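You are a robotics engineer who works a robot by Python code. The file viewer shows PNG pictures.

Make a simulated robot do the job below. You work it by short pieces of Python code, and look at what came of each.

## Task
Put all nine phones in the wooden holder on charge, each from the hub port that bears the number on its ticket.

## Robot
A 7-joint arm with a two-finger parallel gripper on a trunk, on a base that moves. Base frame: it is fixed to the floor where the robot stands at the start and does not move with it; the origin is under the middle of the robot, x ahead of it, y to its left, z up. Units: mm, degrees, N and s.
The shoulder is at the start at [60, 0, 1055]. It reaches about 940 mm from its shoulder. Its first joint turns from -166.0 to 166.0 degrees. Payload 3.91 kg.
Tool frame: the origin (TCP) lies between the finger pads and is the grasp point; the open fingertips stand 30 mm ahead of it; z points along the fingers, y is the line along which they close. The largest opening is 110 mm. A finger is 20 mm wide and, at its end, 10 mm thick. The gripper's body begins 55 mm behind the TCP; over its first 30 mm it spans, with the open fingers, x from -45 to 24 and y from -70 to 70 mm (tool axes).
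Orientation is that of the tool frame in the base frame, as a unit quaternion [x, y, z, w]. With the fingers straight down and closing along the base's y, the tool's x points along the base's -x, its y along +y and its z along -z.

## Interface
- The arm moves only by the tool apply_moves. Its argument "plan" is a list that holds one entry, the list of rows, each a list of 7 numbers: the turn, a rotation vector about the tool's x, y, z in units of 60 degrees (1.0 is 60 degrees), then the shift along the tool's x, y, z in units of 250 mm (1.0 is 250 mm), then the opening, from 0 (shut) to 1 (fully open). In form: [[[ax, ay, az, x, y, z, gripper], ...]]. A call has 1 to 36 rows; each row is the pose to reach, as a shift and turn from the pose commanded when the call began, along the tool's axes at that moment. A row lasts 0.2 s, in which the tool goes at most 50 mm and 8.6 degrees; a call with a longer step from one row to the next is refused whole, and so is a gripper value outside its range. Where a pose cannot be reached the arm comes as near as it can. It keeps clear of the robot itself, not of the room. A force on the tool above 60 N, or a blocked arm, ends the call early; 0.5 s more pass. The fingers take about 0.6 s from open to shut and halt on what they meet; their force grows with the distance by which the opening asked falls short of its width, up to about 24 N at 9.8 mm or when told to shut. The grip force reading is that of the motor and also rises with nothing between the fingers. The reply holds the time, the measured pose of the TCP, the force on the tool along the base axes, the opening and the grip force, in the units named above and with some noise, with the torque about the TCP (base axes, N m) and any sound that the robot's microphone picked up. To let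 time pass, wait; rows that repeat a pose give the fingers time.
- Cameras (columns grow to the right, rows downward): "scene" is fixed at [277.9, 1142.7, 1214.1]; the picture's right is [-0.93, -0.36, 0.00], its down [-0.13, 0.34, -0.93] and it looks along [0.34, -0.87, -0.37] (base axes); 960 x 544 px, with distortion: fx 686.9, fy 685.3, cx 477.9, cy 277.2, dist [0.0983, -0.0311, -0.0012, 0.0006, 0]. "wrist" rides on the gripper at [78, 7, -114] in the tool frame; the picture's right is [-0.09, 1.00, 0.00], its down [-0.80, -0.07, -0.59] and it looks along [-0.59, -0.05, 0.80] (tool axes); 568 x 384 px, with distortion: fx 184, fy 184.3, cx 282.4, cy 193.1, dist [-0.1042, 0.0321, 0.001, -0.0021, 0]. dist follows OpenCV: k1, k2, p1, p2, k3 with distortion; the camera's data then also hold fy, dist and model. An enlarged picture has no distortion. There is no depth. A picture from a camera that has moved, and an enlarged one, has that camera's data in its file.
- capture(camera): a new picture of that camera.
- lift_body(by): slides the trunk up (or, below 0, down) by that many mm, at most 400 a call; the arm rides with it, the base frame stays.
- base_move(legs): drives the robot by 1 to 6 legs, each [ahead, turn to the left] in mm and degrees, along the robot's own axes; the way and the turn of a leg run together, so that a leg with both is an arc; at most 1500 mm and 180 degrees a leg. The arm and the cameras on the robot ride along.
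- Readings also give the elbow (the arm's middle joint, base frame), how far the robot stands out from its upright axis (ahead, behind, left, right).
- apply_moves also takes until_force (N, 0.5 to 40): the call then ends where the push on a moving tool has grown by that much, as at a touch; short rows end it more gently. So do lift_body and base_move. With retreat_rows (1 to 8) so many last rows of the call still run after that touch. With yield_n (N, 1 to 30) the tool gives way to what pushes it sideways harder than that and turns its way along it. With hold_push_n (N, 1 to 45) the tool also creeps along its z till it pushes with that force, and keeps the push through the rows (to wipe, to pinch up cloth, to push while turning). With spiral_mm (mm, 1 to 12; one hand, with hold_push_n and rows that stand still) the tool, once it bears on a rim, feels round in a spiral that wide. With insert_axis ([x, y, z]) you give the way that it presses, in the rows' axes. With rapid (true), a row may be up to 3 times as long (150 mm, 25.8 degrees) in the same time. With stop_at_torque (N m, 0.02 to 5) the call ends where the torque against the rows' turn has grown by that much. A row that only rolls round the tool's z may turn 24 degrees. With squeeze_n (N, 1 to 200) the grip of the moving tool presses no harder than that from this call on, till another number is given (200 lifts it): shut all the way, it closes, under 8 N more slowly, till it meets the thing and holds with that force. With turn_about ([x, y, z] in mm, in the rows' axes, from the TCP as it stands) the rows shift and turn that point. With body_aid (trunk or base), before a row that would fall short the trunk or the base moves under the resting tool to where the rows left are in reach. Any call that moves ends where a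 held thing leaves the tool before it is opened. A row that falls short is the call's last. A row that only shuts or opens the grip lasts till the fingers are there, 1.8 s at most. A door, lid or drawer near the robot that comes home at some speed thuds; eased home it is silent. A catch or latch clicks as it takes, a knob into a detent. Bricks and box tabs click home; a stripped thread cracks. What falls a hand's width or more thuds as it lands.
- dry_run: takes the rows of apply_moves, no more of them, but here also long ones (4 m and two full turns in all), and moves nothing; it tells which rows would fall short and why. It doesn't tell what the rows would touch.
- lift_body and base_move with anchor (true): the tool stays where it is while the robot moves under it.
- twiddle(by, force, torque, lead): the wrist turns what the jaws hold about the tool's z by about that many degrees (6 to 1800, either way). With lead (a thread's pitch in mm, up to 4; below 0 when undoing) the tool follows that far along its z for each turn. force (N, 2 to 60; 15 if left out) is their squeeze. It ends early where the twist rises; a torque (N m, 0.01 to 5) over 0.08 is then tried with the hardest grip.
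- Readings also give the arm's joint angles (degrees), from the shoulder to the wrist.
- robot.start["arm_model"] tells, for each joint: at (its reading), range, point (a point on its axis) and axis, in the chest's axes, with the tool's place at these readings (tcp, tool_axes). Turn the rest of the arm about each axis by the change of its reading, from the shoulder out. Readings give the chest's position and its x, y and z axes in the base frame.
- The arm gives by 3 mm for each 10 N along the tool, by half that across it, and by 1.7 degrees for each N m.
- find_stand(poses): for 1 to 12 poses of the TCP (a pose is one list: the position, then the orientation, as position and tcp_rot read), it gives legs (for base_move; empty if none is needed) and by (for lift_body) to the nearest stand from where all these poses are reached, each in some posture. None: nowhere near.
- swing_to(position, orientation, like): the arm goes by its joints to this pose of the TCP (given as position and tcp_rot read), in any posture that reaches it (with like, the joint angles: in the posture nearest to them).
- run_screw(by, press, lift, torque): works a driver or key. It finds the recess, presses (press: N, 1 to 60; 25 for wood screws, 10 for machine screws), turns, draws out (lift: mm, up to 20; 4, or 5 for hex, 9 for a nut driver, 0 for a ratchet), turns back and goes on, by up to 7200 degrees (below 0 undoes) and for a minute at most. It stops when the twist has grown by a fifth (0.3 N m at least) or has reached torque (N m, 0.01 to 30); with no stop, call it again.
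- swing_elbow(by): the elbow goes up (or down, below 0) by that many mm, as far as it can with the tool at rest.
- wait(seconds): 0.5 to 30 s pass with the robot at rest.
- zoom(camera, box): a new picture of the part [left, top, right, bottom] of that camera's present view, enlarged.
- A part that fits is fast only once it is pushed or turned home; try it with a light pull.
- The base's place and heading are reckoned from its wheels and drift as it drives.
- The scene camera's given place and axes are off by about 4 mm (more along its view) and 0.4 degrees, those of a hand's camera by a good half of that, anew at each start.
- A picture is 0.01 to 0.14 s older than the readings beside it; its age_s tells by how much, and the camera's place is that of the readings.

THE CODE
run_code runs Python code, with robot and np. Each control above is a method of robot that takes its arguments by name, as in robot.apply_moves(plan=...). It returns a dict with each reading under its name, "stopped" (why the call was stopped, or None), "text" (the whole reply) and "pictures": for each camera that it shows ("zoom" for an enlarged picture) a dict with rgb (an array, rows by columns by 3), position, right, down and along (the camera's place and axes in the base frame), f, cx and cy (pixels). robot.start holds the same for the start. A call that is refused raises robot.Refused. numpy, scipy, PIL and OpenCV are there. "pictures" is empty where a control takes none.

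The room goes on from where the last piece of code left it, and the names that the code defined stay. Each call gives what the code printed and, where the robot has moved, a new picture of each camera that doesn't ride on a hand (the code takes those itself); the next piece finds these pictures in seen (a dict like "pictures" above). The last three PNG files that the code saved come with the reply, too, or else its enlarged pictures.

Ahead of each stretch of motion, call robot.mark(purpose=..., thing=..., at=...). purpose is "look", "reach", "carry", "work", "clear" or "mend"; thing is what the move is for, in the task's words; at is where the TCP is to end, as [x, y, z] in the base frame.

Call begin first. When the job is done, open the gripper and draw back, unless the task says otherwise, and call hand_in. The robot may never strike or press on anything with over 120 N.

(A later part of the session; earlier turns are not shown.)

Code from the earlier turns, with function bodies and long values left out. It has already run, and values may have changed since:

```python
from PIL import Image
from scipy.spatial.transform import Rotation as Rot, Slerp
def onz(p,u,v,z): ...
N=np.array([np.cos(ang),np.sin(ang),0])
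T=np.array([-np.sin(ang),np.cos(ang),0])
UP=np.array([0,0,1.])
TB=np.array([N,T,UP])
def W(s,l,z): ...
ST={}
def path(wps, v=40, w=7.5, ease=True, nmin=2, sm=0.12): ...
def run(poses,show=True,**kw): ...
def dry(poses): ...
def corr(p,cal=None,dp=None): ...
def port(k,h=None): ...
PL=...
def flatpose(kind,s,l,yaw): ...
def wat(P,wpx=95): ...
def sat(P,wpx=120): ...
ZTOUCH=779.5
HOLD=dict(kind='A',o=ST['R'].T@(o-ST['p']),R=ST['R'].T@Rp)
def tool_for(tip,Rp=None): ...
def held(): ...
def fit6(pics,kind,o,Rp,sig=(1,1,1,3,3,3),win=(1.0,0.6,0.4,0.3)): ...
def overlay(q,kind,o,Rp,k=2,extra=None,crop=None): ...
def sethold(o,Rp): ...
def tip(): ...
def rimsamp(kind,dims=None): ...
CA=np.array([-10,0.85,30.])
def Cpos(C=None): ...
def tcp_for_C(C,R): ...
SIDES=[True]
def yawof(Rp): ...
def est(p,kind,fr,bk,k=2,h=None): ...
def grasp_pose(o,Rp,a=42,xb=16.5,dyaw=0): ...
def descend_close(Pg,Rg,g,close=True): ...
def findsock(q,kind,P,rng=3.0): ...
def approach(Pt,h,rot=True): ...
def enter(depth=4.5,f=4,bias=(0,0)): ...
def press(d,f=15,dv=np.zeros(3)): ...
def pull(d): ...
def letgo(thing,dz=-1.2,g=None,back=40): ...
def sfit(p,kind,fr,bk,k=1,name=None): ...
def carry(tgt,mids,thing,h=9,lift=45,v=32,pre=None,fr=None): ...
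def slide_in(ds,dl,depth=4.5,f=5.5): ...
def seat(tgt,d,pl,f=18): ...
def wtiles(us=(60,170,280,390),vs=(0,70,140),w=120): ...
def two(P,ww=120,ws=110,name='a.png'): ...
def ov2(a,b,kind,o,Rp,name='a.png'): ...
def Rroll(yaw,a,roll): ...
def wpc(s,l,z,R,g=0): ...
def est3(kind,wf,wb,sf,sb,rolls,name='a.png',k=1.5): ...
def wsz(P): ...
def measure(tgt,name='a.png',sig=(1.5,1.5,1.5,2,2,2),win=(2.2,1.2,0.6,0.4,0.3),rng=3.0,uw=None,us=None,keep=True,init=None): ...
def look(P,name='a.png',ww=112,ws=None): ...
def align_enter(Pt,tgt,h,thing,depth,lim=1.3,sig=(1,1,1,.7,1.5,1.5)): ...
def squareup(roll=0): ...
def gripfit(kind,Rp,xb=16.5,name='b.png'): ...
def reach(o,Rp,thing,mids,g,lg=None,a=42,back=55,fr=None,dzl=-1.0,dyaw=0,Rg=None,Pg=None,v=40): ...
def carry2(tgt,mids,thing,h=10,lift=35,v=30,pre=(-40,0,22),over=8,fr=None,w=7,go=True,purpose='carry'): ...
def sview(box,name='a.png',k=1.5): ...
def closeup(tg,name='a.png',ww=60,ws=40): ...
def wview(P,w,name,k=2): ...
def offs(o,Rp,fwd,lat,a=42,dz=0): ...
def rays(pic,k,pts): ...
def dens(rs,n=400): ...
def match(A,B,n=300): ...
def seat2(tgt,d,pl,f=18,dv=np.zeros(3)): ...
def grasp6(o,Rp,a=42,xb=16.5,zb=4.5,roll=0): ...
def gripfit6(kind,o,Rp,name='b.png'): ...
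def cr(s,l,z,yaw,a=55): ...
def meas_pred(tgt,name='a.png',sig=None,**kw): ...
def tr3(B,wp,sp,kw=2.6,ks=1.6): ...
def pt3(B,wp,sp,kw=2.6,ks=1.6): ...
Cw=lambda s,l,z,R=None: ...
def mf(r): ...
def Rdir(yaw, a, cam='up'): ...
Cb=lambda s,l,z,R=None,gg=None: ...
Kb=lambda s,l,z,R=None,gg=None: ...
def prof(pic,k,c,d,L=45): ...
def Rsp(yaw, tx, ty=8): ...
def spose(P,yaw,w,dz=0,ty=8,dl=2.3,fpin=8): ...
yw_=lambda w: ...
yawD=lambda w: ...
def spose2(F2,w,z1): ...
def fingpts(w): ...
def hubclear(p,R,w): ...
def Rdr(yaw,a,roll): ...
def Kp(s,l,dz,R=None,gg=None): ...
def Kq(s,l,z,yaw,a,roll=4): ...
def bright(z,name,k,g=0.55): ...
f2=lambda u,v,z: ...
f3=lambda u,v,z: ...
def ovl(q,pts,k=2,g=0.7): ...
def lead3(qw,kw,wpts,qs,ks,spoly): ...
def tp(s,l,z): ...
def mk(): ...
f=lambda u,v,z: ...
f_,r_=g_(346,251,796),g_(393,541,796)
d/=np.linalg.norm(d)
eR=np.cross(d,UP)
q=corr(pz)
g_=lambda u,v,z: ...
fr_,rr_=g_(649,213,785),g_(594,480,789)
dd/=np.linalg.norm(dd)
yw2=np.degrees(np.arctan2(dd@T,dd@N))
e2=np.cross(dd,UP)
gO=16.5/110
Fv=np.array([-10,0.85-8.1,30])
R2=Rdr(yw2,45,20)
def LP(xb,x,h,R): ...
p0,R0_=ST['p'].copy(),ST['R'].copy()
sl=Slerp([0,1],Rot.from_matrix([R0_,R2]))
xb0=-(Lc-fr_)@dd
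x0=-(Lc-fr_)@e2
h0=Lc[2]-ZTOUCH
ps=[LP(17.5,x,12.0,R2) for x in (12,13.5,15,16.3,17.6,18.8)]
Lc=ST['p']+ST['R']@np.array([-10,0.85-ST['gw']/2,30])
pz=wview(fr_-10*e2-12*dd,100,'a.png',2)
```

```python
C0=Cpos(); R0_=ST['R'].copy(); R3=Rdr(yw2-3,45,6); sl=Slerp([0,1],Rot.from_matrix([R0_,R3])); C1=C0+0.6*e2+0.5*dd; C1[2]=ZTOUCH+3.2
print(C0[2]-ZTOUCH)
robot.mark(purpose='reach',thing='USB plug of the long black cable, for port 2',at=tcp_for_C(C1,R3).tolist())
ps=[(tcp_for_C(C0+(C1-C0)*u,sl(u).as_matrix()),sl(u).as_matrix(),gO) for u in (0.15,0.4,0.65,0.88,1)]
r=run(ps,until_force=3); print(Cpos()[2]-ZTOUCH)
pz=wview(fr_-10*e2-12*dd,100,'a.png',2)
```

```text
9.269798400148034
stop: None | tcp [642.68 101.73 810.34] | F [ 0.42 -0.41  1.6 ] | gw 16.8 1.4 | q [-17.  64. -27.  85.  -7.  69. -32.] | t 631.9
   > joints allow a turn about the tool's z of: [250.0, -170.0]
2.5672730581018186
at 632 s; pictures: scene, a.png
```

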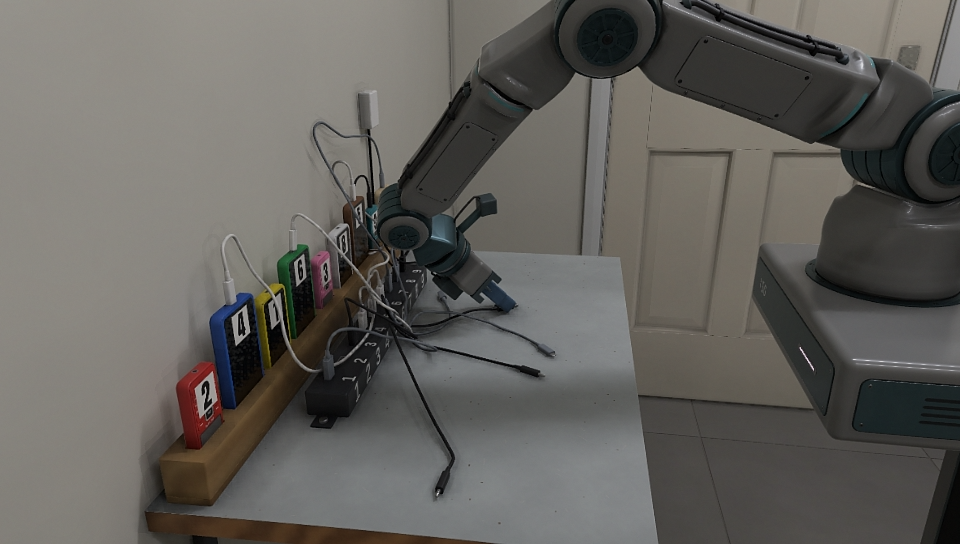

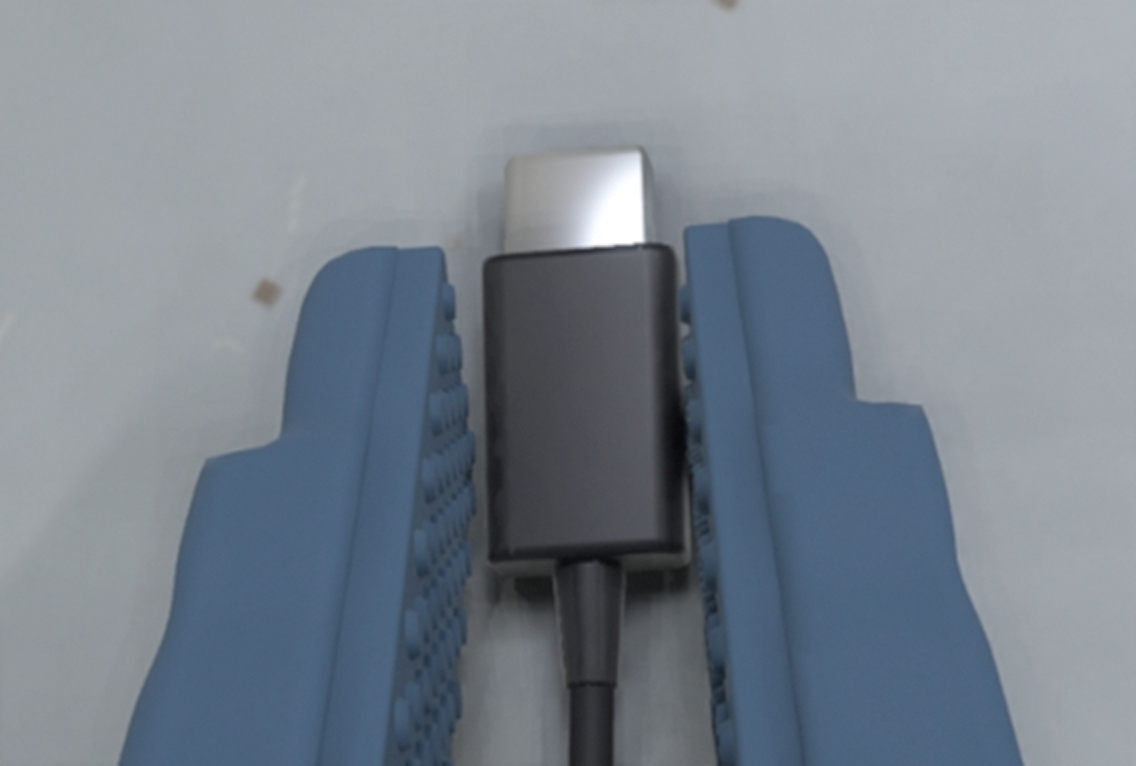

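```python
r=run([(ST['p'],ST['R'],0)]*2)
HOLD['kind']='A'; a0=np.radians(43); dv=np.array([np.sin(a0),0,np.cos(a0)]); yv=np.array([0,-1.,0]); HOLD['R']=np.array([dv,yv,np.cross(dv,yv)]).T; HOLD['o']=CA+16.5*dv+3.0*HOLD['R'][:,2]
o,Rp=held(); SIDES[0]=False
qw=corr(wat(o-12*Rp[:,0],100)); qs=corr(sat(o-12*Rp[:,0],70))
o2,Rp2,x6,n=fit6([qw],'A',o,Rp,(3,1,.3,.2,3,3),(2,1.2,.7,.4)); print(x6,n)
Image.fromarray(overlay(qw,'A',o2,Rp2,2)).save('a.png'); Image.fromarray(overlay(qs,'A',o2,Rp2,1.3)).save('b.png')
print(TB@o2,np.degrees(np.arcsin(Rp2[2,0])))
```

```text
stop: None | tcp [642.18 102.11 810.22] | F [ 0.07  0.29 -0.7 ] | gw 15.5 21.7 | q [-17.  64. -27.  85.  -7.  69. -32.] | t 632.7
   > mean force: [0.17, -0.28, 0.39]
   > joints allow a turn about the tool's z of: [250.0, -170.0]
[ 2.02  0.4  -8.8   0.03 -4.55 -1.02] [106]
[617.86  80.58 775.51] 2.1788868706319495
at 633 s; pictures: scene, a.png, b.png
```

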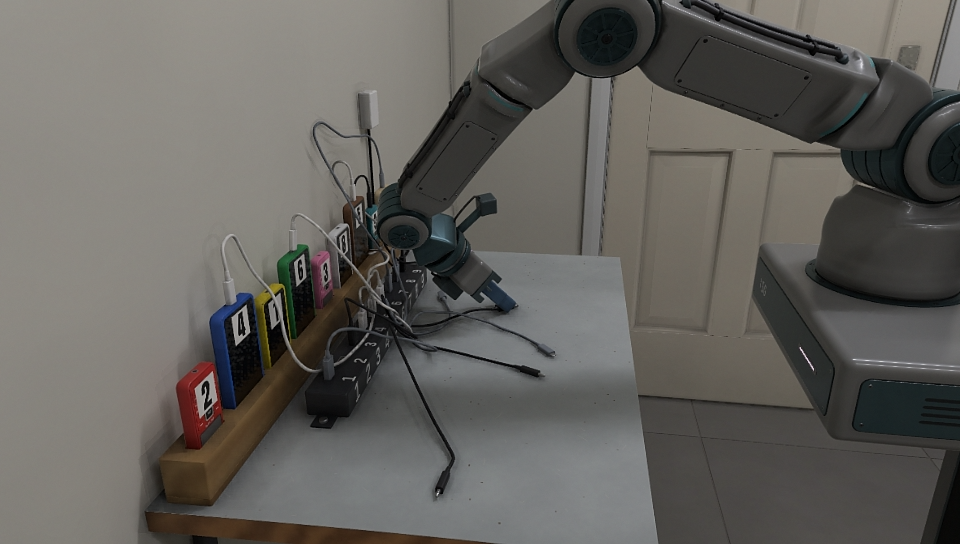

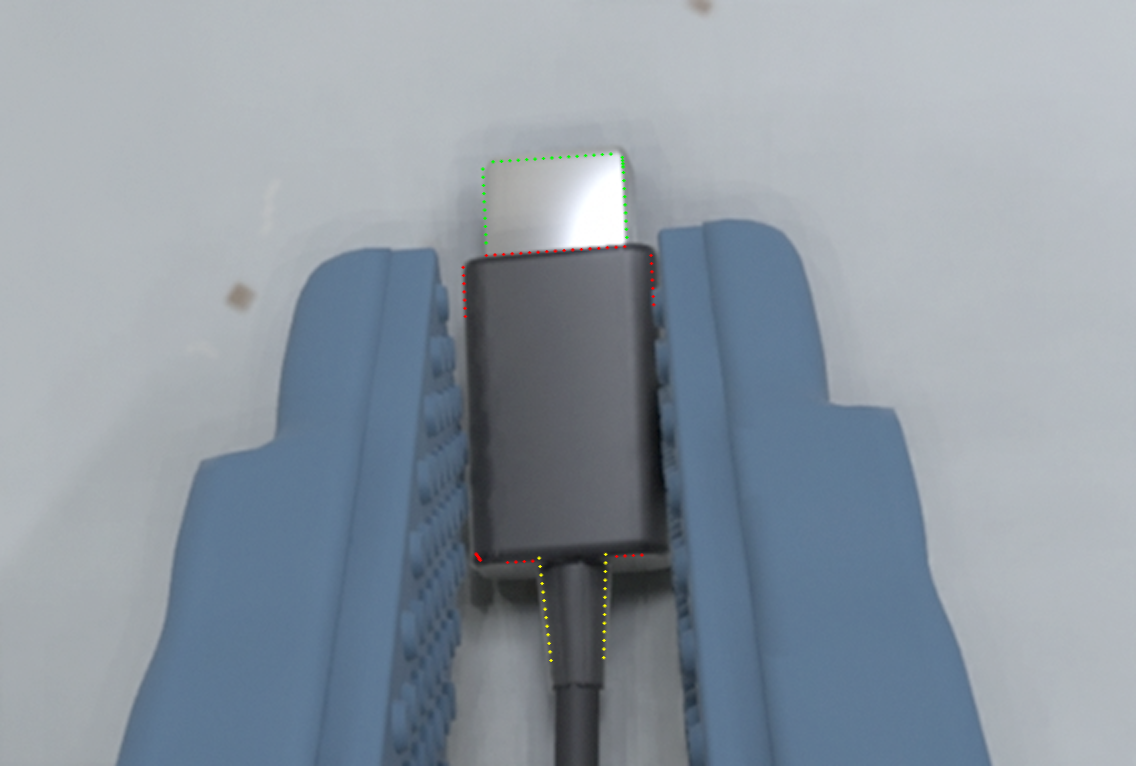

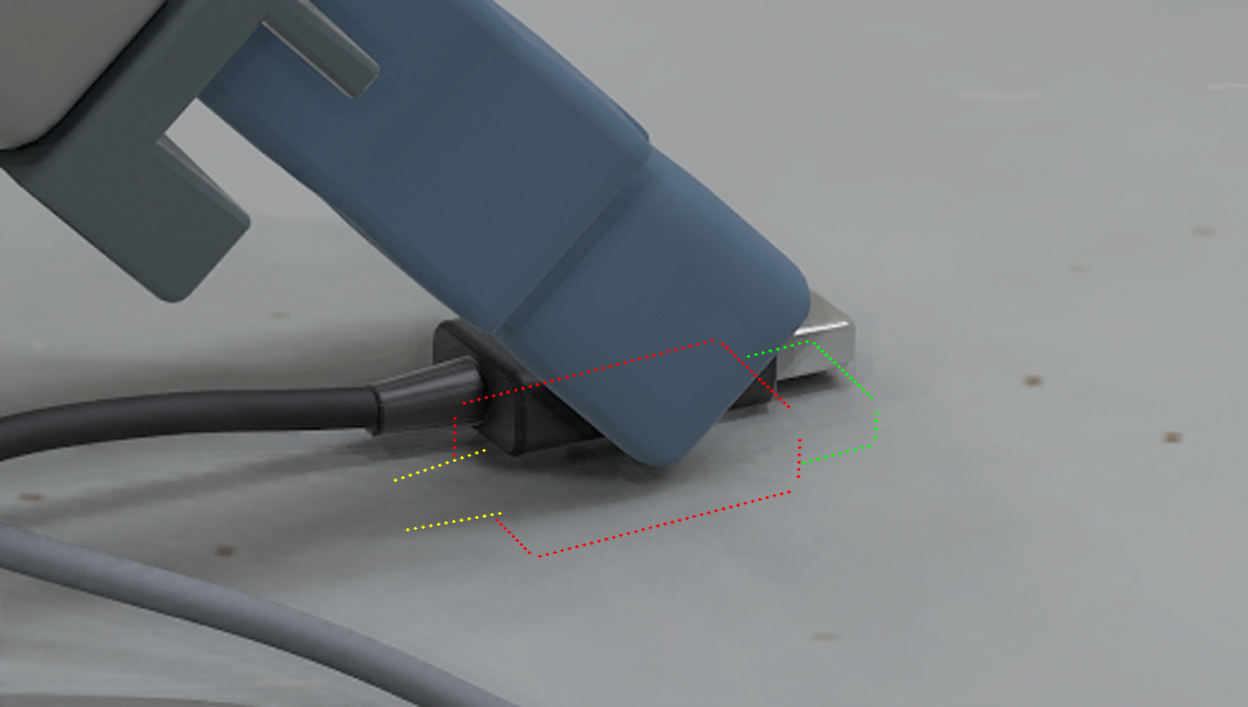

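```python
oi,Ri=flatpose('A',*(TB@o)[:2],yawof(Rp)); oi=oi+1.0*Ri[:,0]; Ri=Ri@Rot.from_euler('y',3,degrees=True).as_matrix()
o2,Rp2,x6,n=fit6([qw,qs],'A',oi,Ri,(3,1,.03,2,2,2),(2,1.2,.7,.4)); print(x6,n)
Image.fromarray(np.hstack([overlay(q_,'A',o2,Rp2,2,None,(700,760,12)) for q_ in (qw,qs)])).save('a.png')
print(TB@o2,'pitch',np.degrees(np.arcsin(Rp2[2,0])),'roll',np.degrees(np.arctan2(Rp2[2,1],Rp2[2,2])),yawof(Rp2))
sethold(o2,Rp2); print(HOLD['o'],HOLD['R'], 'C in plug frame',Rp2.T@(Cpos()-o2))
sview([330,240,570,400],'b.png',1.5)
```

```text
[-2.39  0.39 -0.29 -3.6  -1.76 -0.44] [90, 88]
[619.8   83.17 783.88] pitch -1.2303964569615846 roll -3.6161470239714033 -144.5046964249958
[ 2.14  0.51 39.35] [[ 0.7  -0.12  0.71]
 [ 0.   -0.99 -0.17]
 [ 0.72  0.12 -0.68]] C in plug frame [-15.16  -0.03  -2.26]
at 633 s; pictures: a.png, b.png
```

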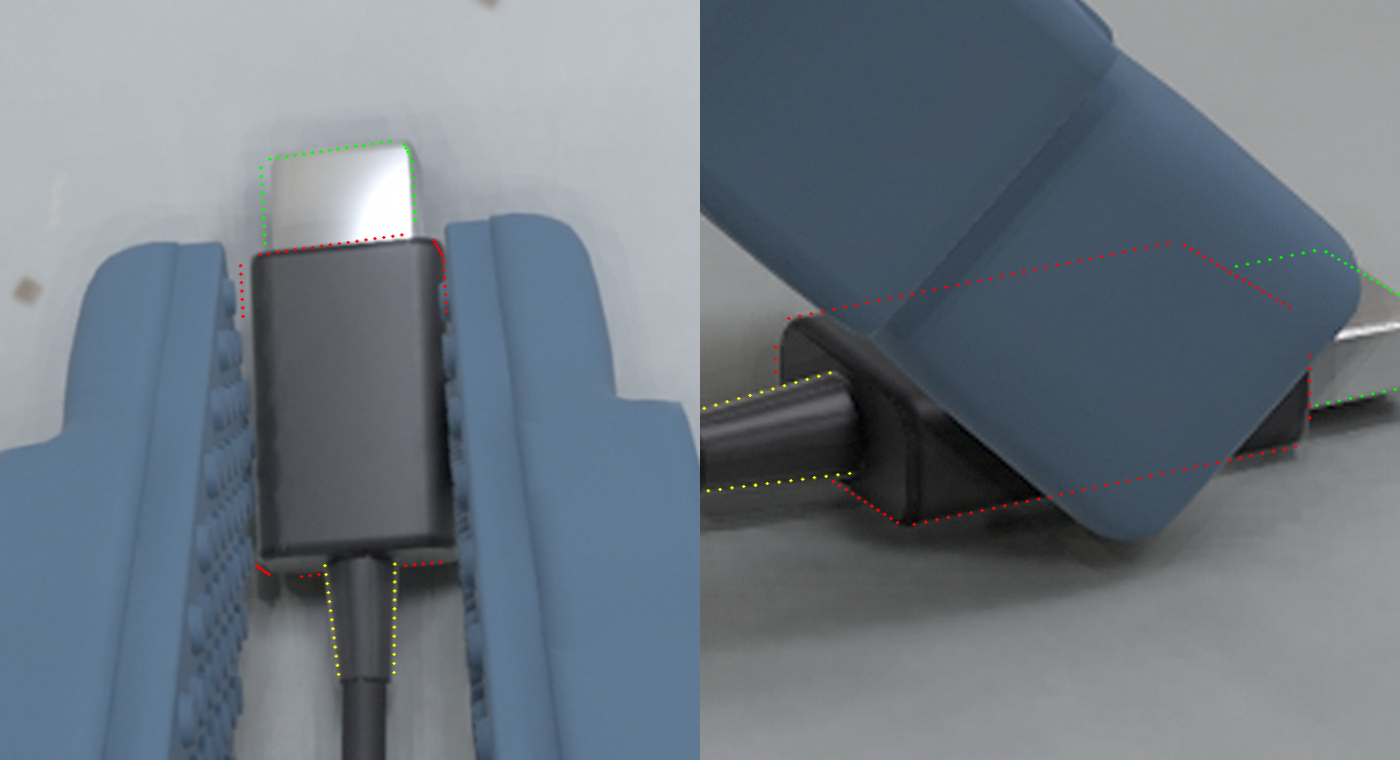

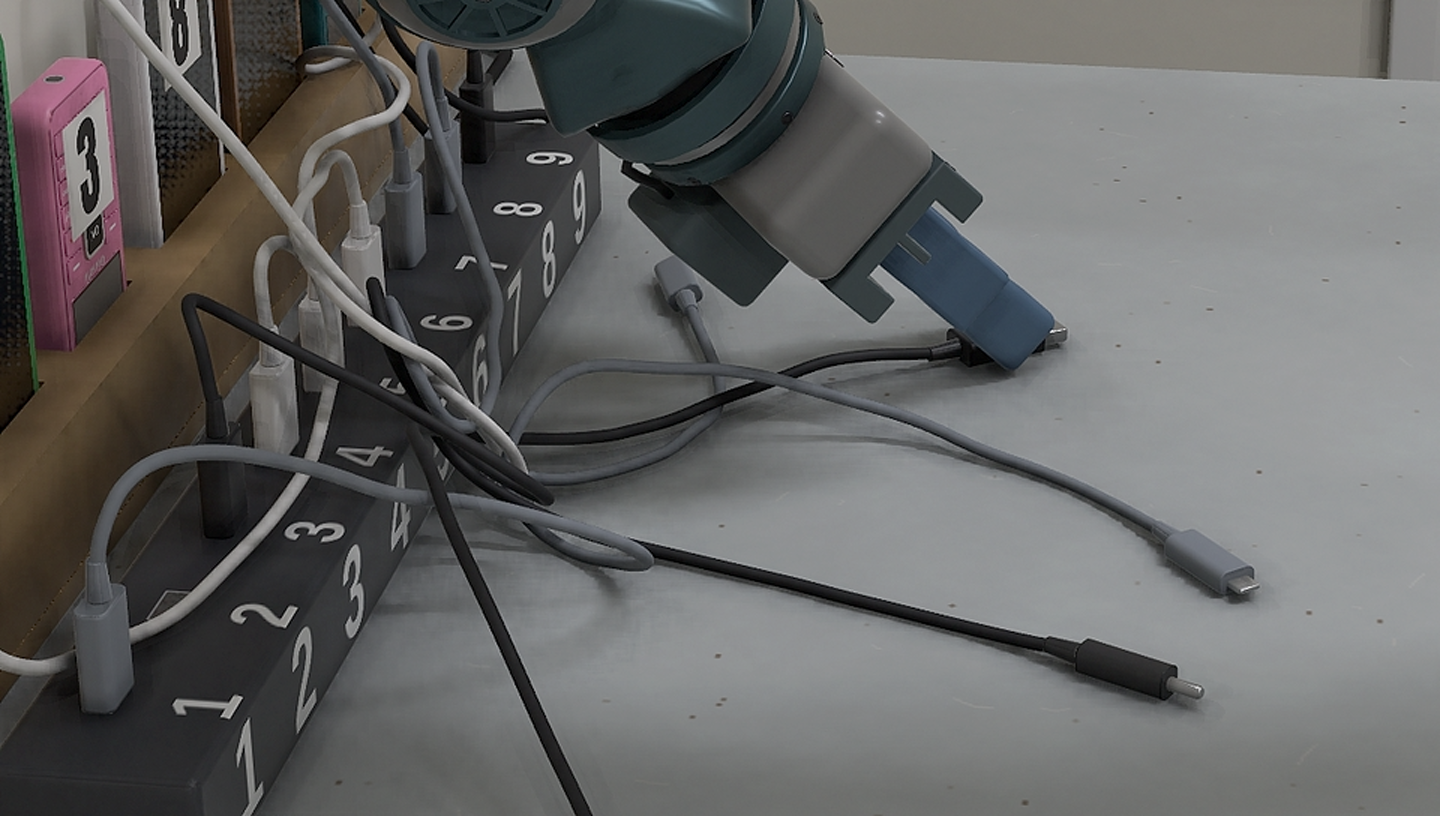

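```python
Ri=Rp2@Rot.from_euler('x',4,degrees=True).as_matrix(); oi=o2.copy(); oi[2]=784.1
o3,Rp3,x6,n=fit6([qw],'A',oi,Ri,(3,1,.01,.05,.03,2),(2,1.2,.7,.4)); print(x6,n,'C in plug frame',Rp3.T@(Cpos()-o3))
Image.fromarray(overlay(qw,'A',o3,Rp3,2)).save('a.png'); sethold(o3,Rp3)
tg=port(2); Pi,Ri=tool_for(tg+11*UP); p0,R0_=ST['p'].copy(),ST['R'].copy(); sl=Slerp([0,1],Rot.from_matrix([R0_,Ri]))
def rel(s,l,z,f):
    R=sl(f).as_matrix(); v=HOLD['o']-35*HOLD['R'][:,0]; return (W(s,l,z)-R@v,R,0)
def show(ps):
    for p,R,g in ps:
        t_=p+R@(HOLD['o']+HOLD['R'][:,0]*PL[HOLD['kind']]['ml']); r_=p+R@(HOLD['o']-35*HOLD['R'][:,0])
        print('tip',np.round(TB@t_),'rel',np.round(TB@r_),'wrist',np.round(TB@(p-205*R[:,2])),'blk',np.round(TB@(p+R@np.array([-45,0,-55]))),'palm',np.round(TB@(p+R@np.array([-24,-66,-55]))),np.round(TB@(p+R@np.array([-24,66,-55]))))
ps=path([rel(655,98,802,0.04),rel(698,88,835,0.42),rel(745,110,885,0.8),rel(760,175,910,0.97)],v=30,w=7); show(ps); dry(ps)
```

```text
[-0.19 -0.75 -0.    0.    0.   -1.09] [99] C in plug frame [-14.98   0.28  -2.47]
tip [616.  76. 792.] rel [653. 100. 795.] wrist [749. 192. 970.] blk [702. 140. 830.] palm [726.  78. 852.] [651. 186. 836.]
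tip [624.  74. 797.] rel [660.  98. 804.] wrist [743. 182. 990.] blk [708. 134. 845.] palm [728.  72. 867.] [658. 182. 848.]
tip [632.  74. 800.] rel [669.  95. 811.] wrist [ 734.  171. 1008.] blk [713. 129. 858.] palm [728.  65. 880.] [664. 179. 857.]
tip [642.  74. 802.] rel [677.  93. 818.] wrist [ 723.  160. 1022.] blk [717. 124. 870.] palm [728.  59. 891.] [671. 175. 866.]
tip [651.  73. 804.] rel [685.  91. 824.] wrist [ 710.  150. 1035.] blk [720. 119. 882.] palm [726.  53. 902.] [676. 172. 874.]
tip [661.  74. 806.] rel [693.  90. 831.] wrist [ 697.  141. 1045.] blk [723. 114. 893.] palm [724.  47. 911.] [681. 169. 883.]
tip [672.  77. 811.] rel [702.  91. 839.] wrist [ 684.  135. 1054.] blk [725. 112. 904.] palm [723.  45. 920.] [687. 169. 892.]
tip [684.  82. 816.] rel [711.  94. 848.] wrist [ 671.  132. 1061.] blk [728. 113. 916.] palm [722.  45. 930.] [693. 171. 902.]
tip [697.  88. 822.] rel [721.  99. 858.] wrist [ 659.  131. 1066.] blk [730. 114. 928.] palm [720.  46. 938.] [699. 174. 912.]
tip [709.  95. 829.] rel [730. 103. 867.] wrist [ 646.  131. 1069.] blk [732. 116. 939.] palm [719.  48. 945.] [705. 177. 921.]
tip [722. 101. 837.] rel [738. 107. 877.] wrist [ 634.  132. 1069.] blk [733. 118. 949.] palm [717.  51. 951.] [710. 181. 931.]
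tip [734. 116. 845.] rel [746. 120. 887.] wrist [ 623.  142. 1068.] blk [733. 128. 958.] palm [715.  62. 956.] [715. 193. 940.]
tip [745. 139. 854.] rel [753. 142. 897.] wrist [ 612.  163. 1065.] blk [733. 148. 967.] palm [713.  82. 961.] [718. 214. 949.]
tip [754. 163. 862.] rel [758. 164. 906.] wrist [ 603.  185. 1061.] blk [732. 170. 974.] palm [711. 105. 964.] [721. 236. 956.]
tip [758. 174. 866.] rel [760. 175. 910.] wrist [ 599.  196. 1059.] blk [732. 180. 977.] palm [710. 115. 965.] [722. 247. 960.]
every row is in reach
at 633 s; pictures: scene, a.png
```

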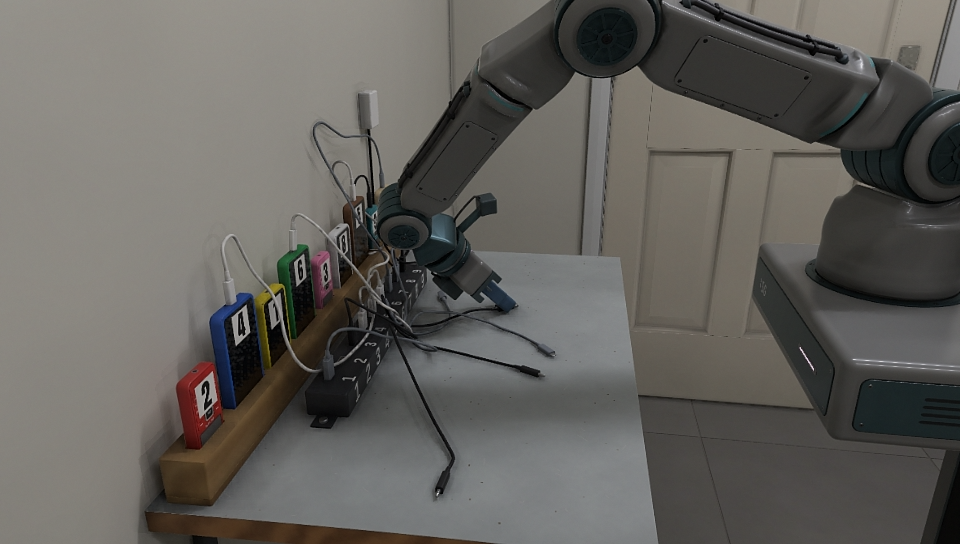

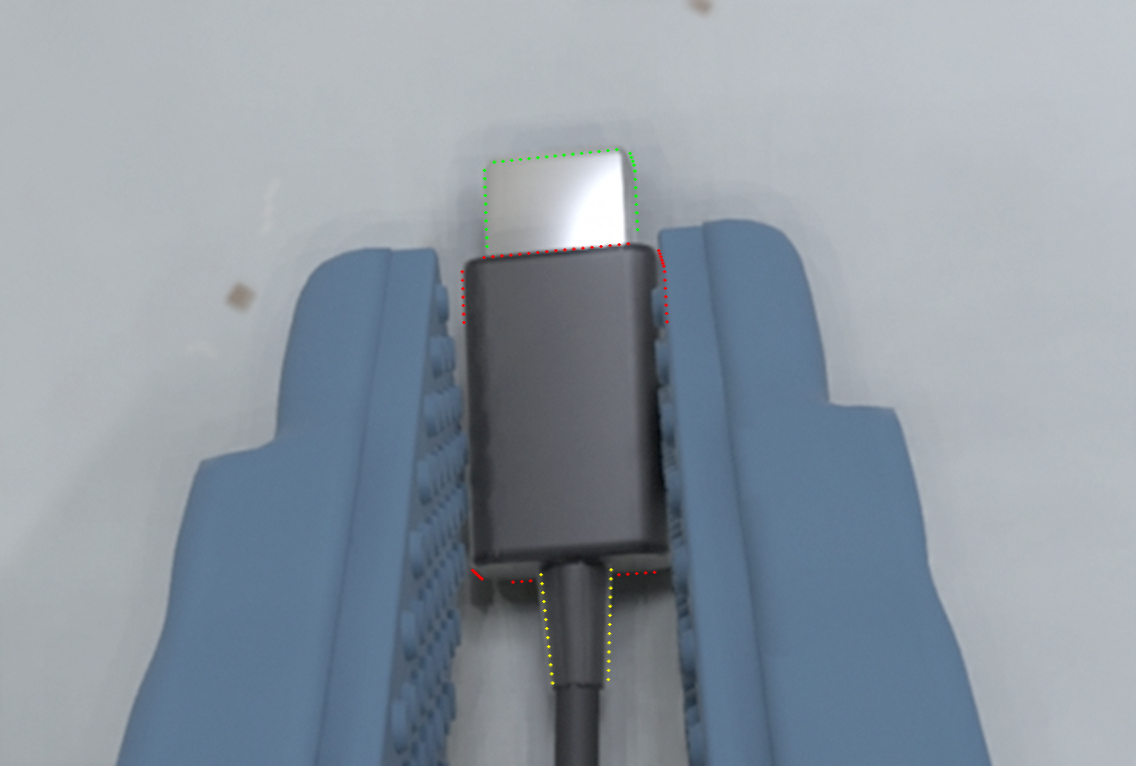

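```python
robot.mark(purpose='carry',thing='USB plug of the long black cable, to port 2',at=(Pi-11*UP).tolist())
ps=path([rel(655,98,802,0.04),rel(698,88,835,0.42),rel(745,110,882,0.8),rel(752,135,894,0.88)],v=30,w=7)
r=run(ps)
B={}
B['w']=wview(W(750,185,830),220,'a.png',2.6)
B['s']=sview([330,220,540,380],'b.png',1.6)
```

```text
stop: None | tcp [727.35 136.63 894.18] | F [0.26 0.25 0.1 ] | gw 15.5 21.7 | q [  6.  34.   0. 117.  20.  -6. -27.] | t 635.9
   > joints allow a turn about the tool's z of: [310.0, -290.0]
at 636 s; pictures: scene, a.png, b.png
```

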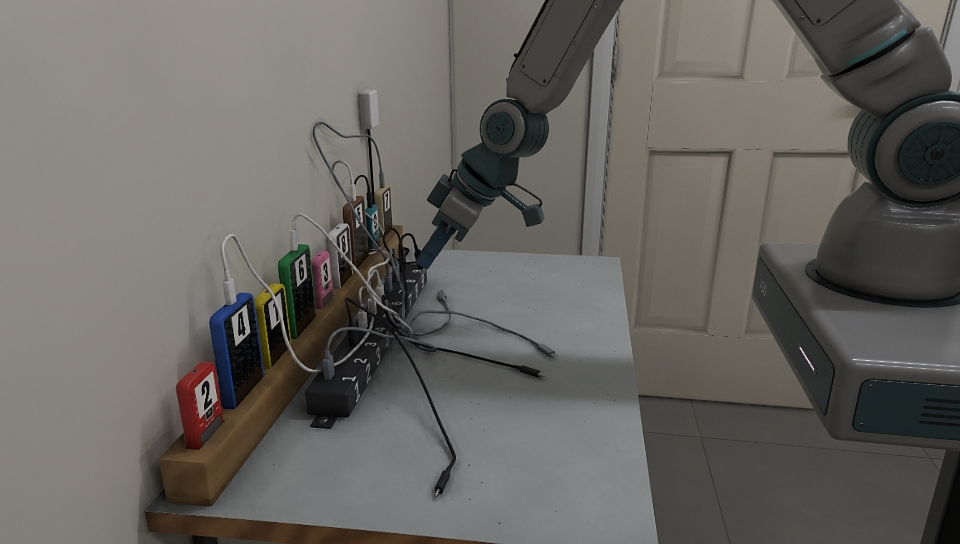

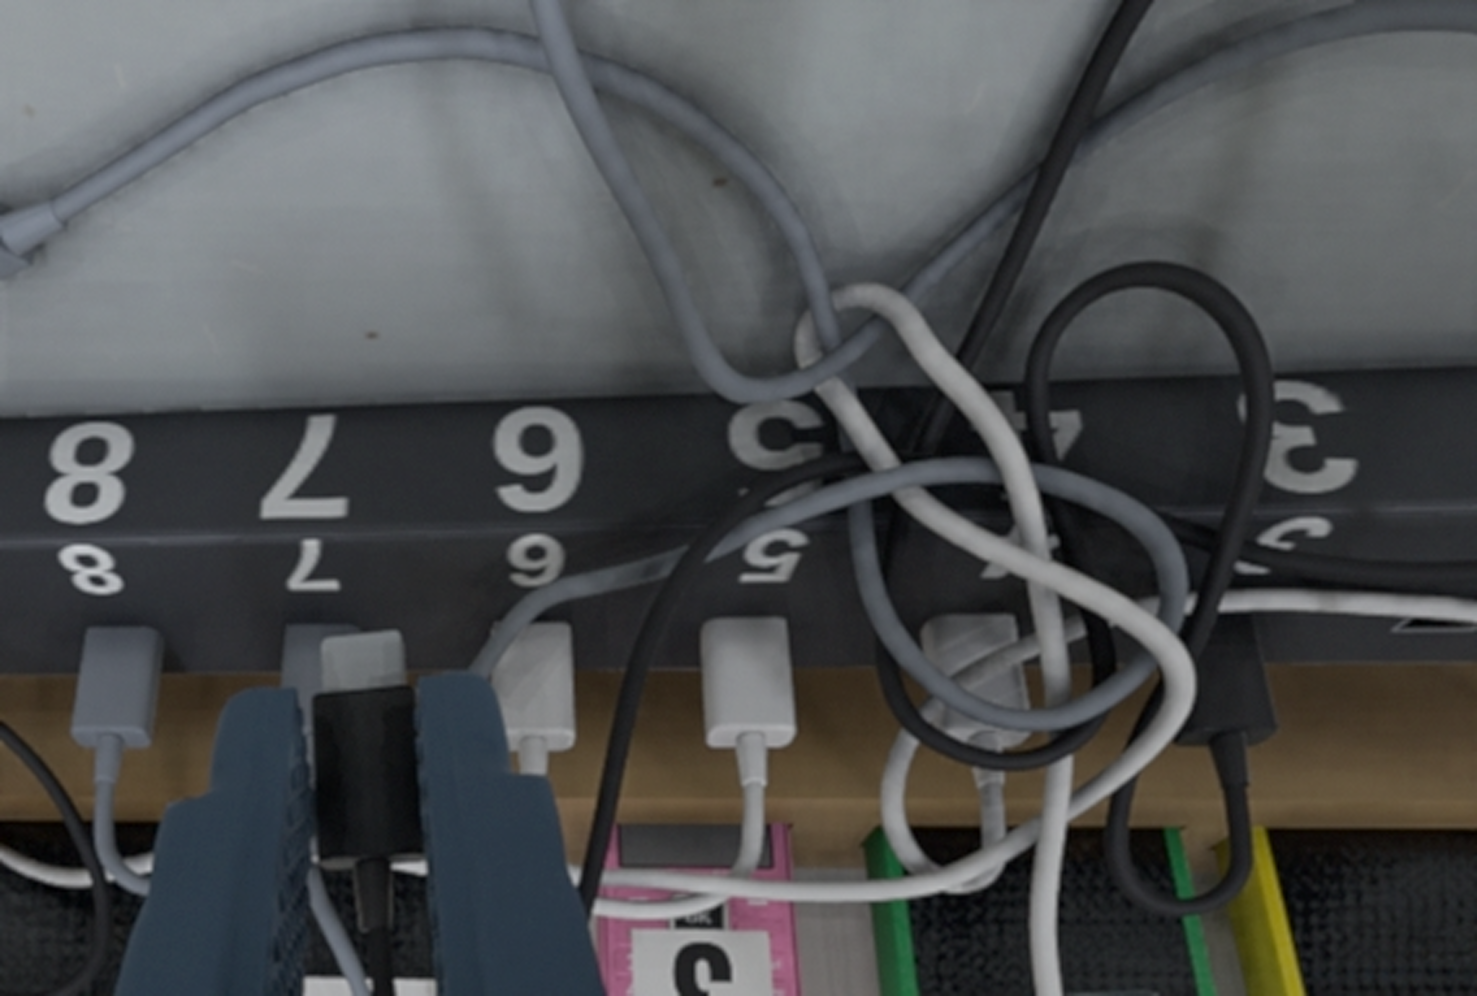

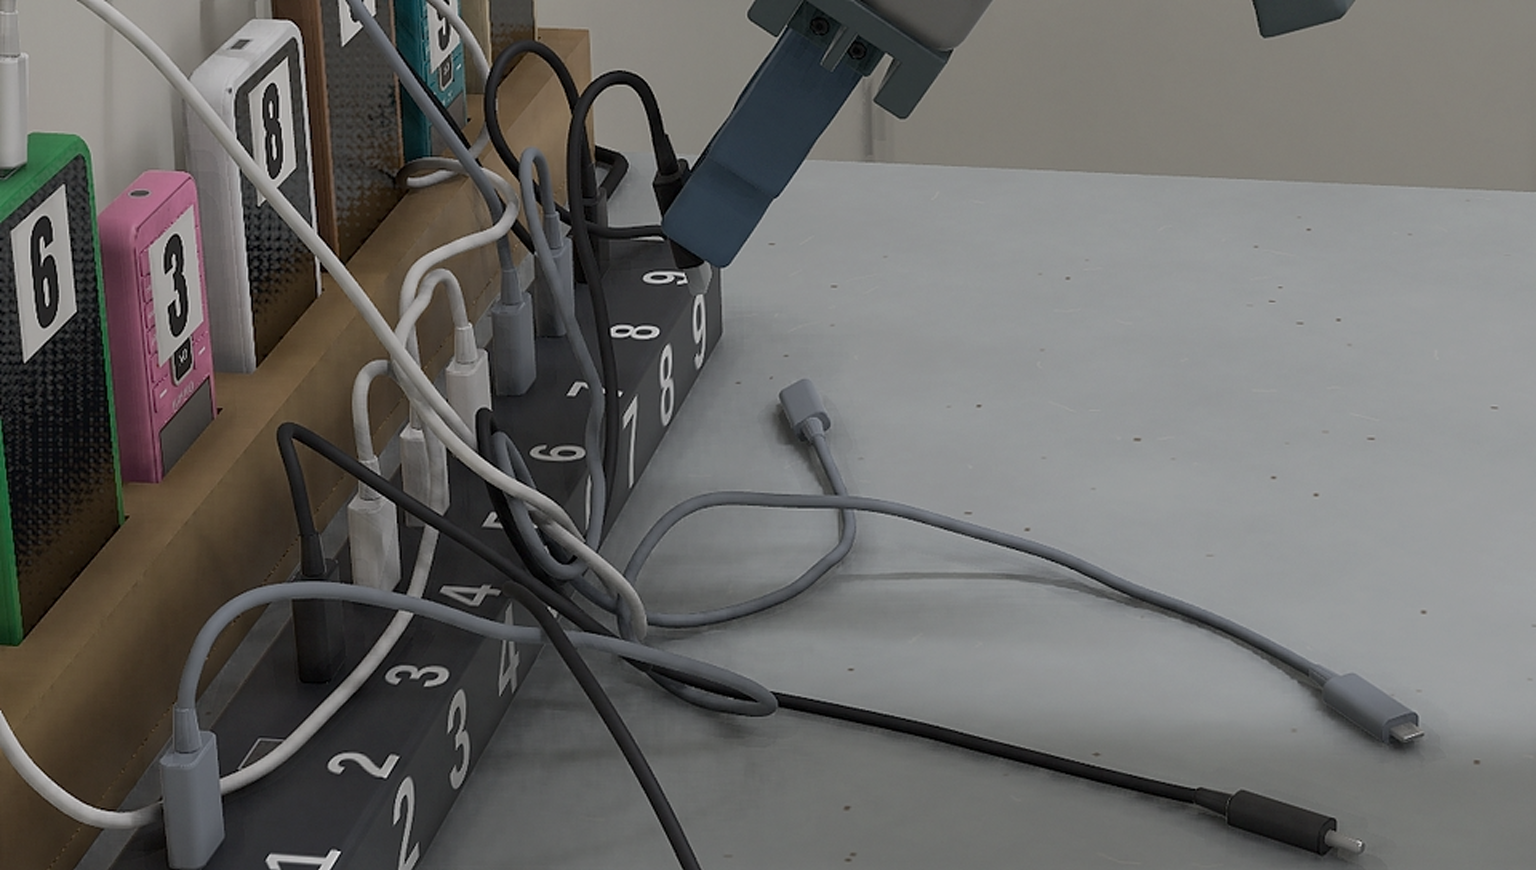

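```python
ps=path([rel(757,190,910,.97),rel(760,245,914,1),rel(768,285,910,1),rel(780,305,898,1)],v=22,w=7)
show(ps[::3])
r=run(ps,until_force=2.5)
B={}
B['w']=wview(W(770,265,830),220,'a.png',2.6)
B['s']=sview([280,230,490,400],'b.png',1.6)
```

```text
tip [747. 142. 854.] rel [754. 144. 897.] wrist [ 611.  165. 1063.] blk [733. 151. 966.] palm [713.  85. 960.] [719. 216. 949.]
tip [756. 201. 867.] rel [758. 202. 911.] wrist [ 596.  223. 1058.] blk [729. 207. 977.] palm [707. 142. 966.] [719. 274. 960.]
tip [764. 264. 868.] rel [764. 264. 912.] wrist [ 597.  285. 1054.] blk [733. 269. 977.] palm [711. 204. 964.] [725. 336. 961.]
tip [780. 305. 854.] rel [780. 305. 898.] wrist [ 613.  326. 1040.] blk [749. 310. 963.] palm [727. 245. 950.] [741. 376. 947.]
stop: None | tcp [753.67 307.08 893.11] | F [-0.68  0.16 -0.1 ] | gw 15.4 21.8 | q [-17.  39.  -2. 114.  47. -21. -29.] | t 643.5
   > joints allow a turn about the tool's z of: [290.0, -310.0]
at 643 s; pictures: scene, a.png, b.png
```

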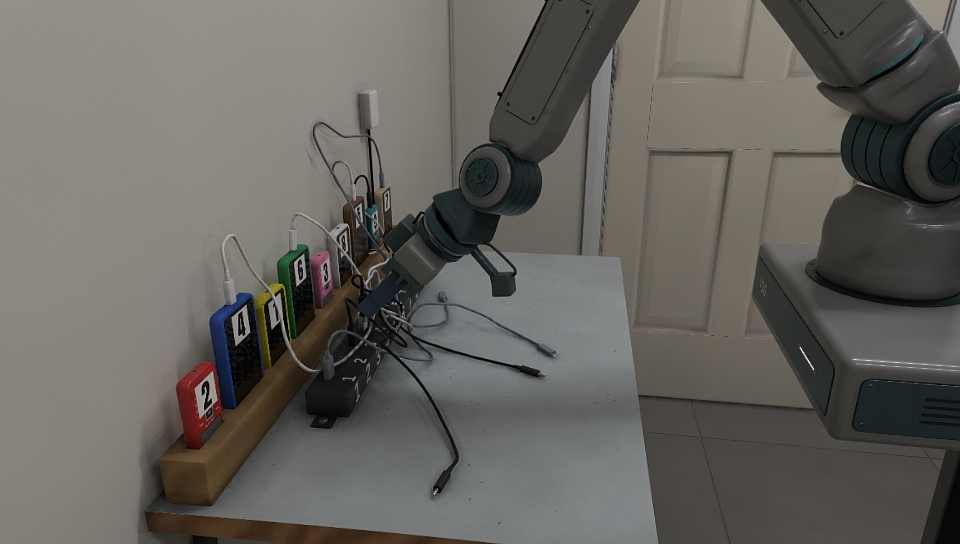

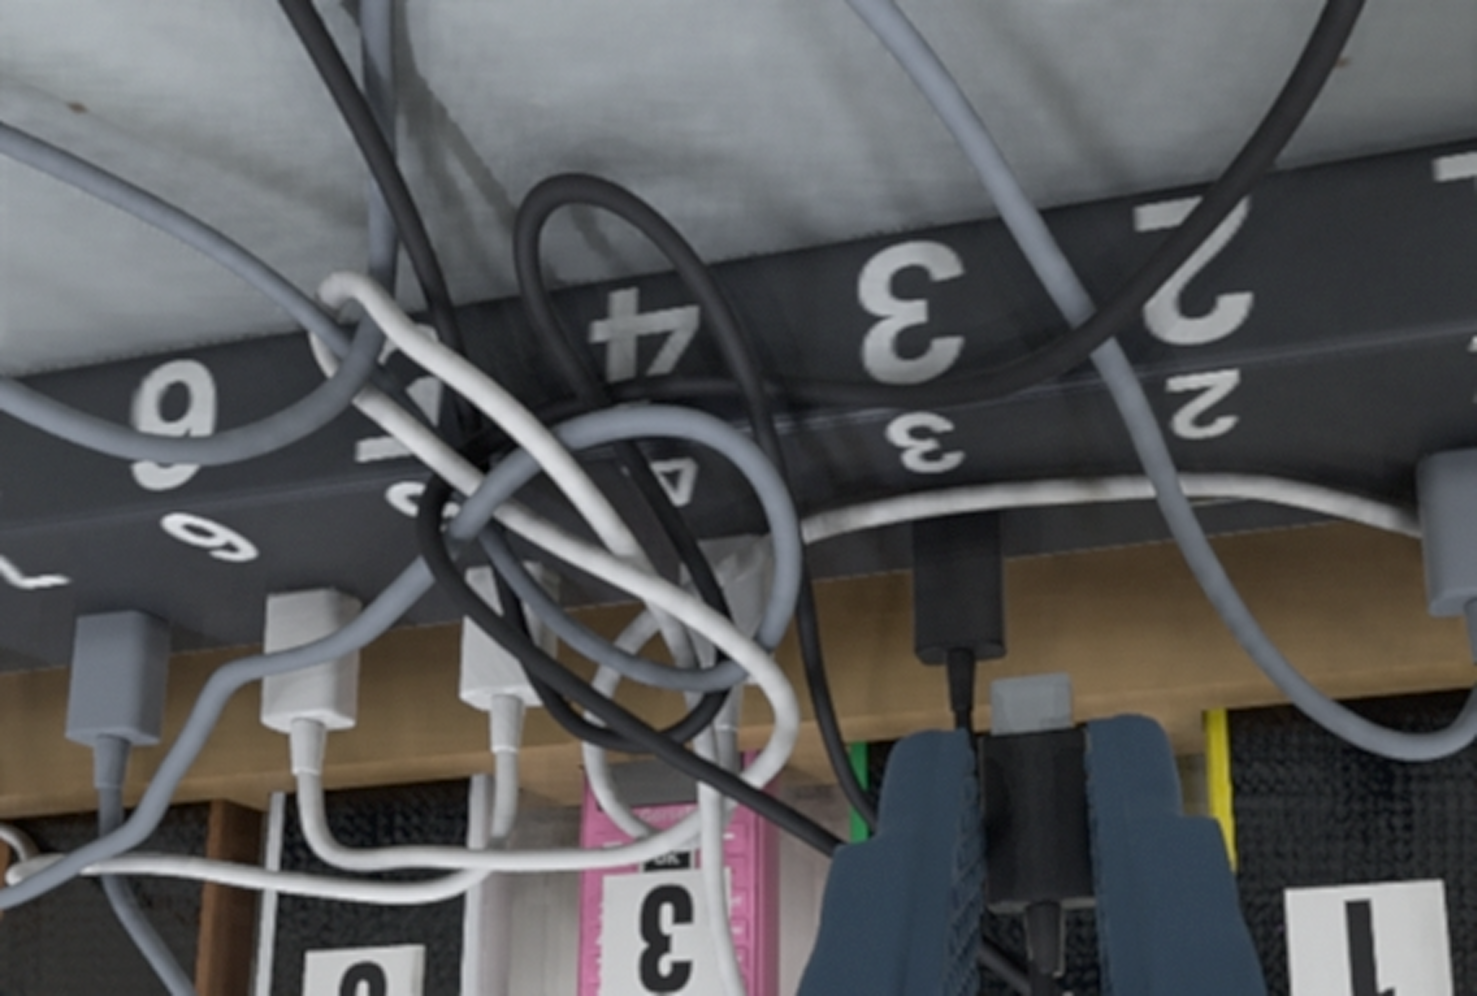

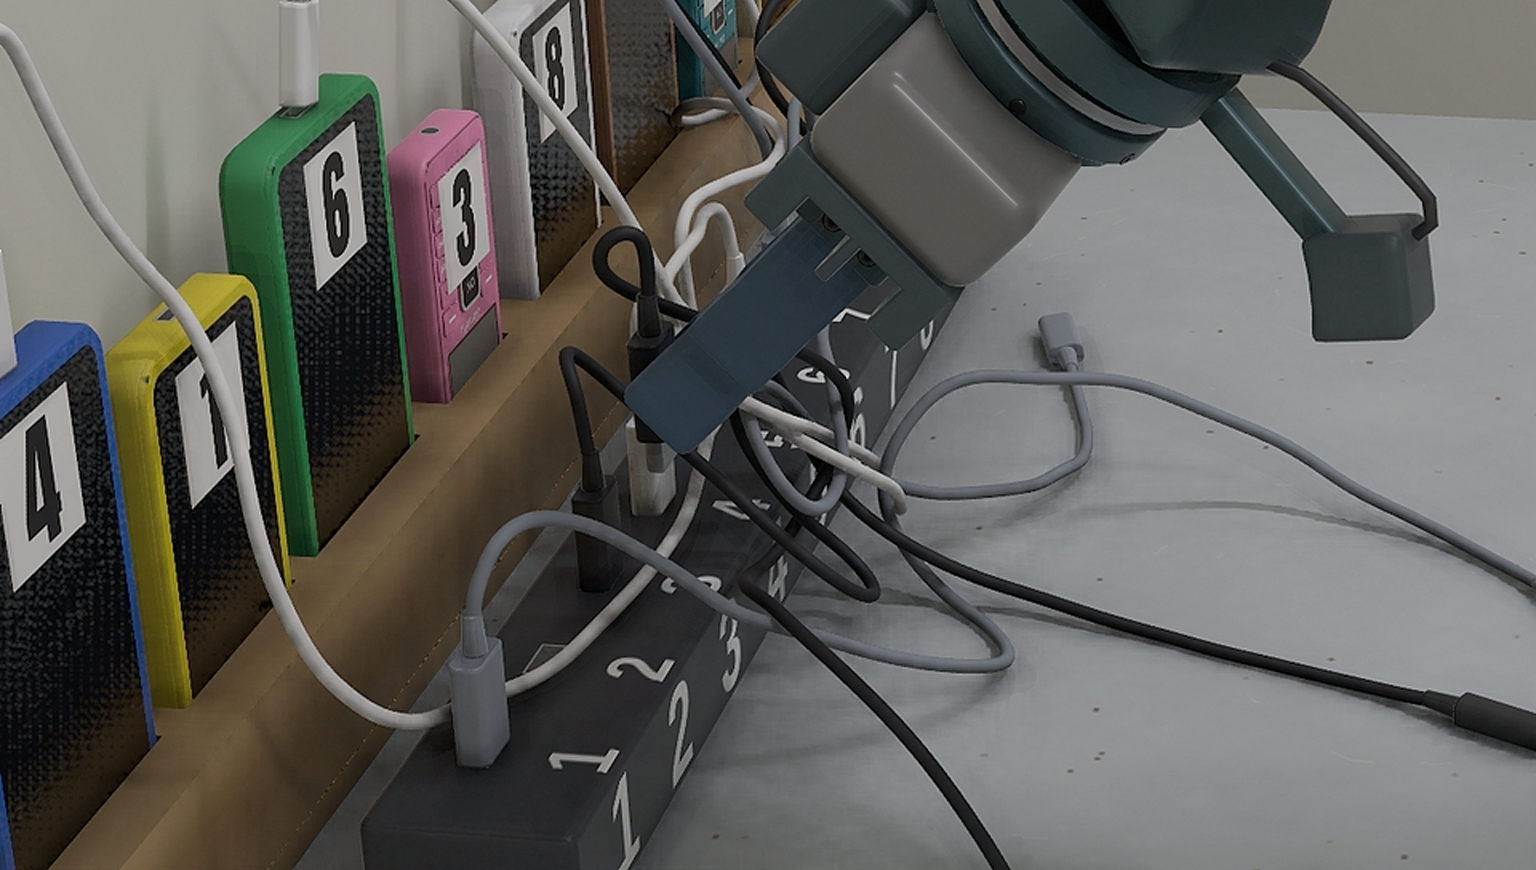

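```python
ps=path([tp(791,317,840),tp(801,329,828),tp(804,331.4,823)],v=8,w=3)
r=run(ps,until_force=2.5)
hw=corr(wat(tg+10*UP,112)); hs=corr(sat(tg+10*UP,wsz(tg)))
rim=[(tg+X,(0,255,0)) for X,_ in rimsamp('A')][::2]+[(tip(),(255,0,0))]
Image.fromarray(ovl(hw,rim)).save('a.png'); Image.fromarray(ovl(hs,rim,1.5)).save('b.png')
print(TB@tip())
```

```text
stop: None | tcp [778.86 333.39 859.54] | F [-0.44 -1.44  0.6 ] | gw 15.4 21.9 | q [-20.  45.  -2. 108.  50. -21. -30.] | t 645.9
   > joints allow a turn about the tool's z of: [290.0, -320.0]
[804.5  331.26 821.38]
at 646 s; pictures: scene, a.png, b.png
```

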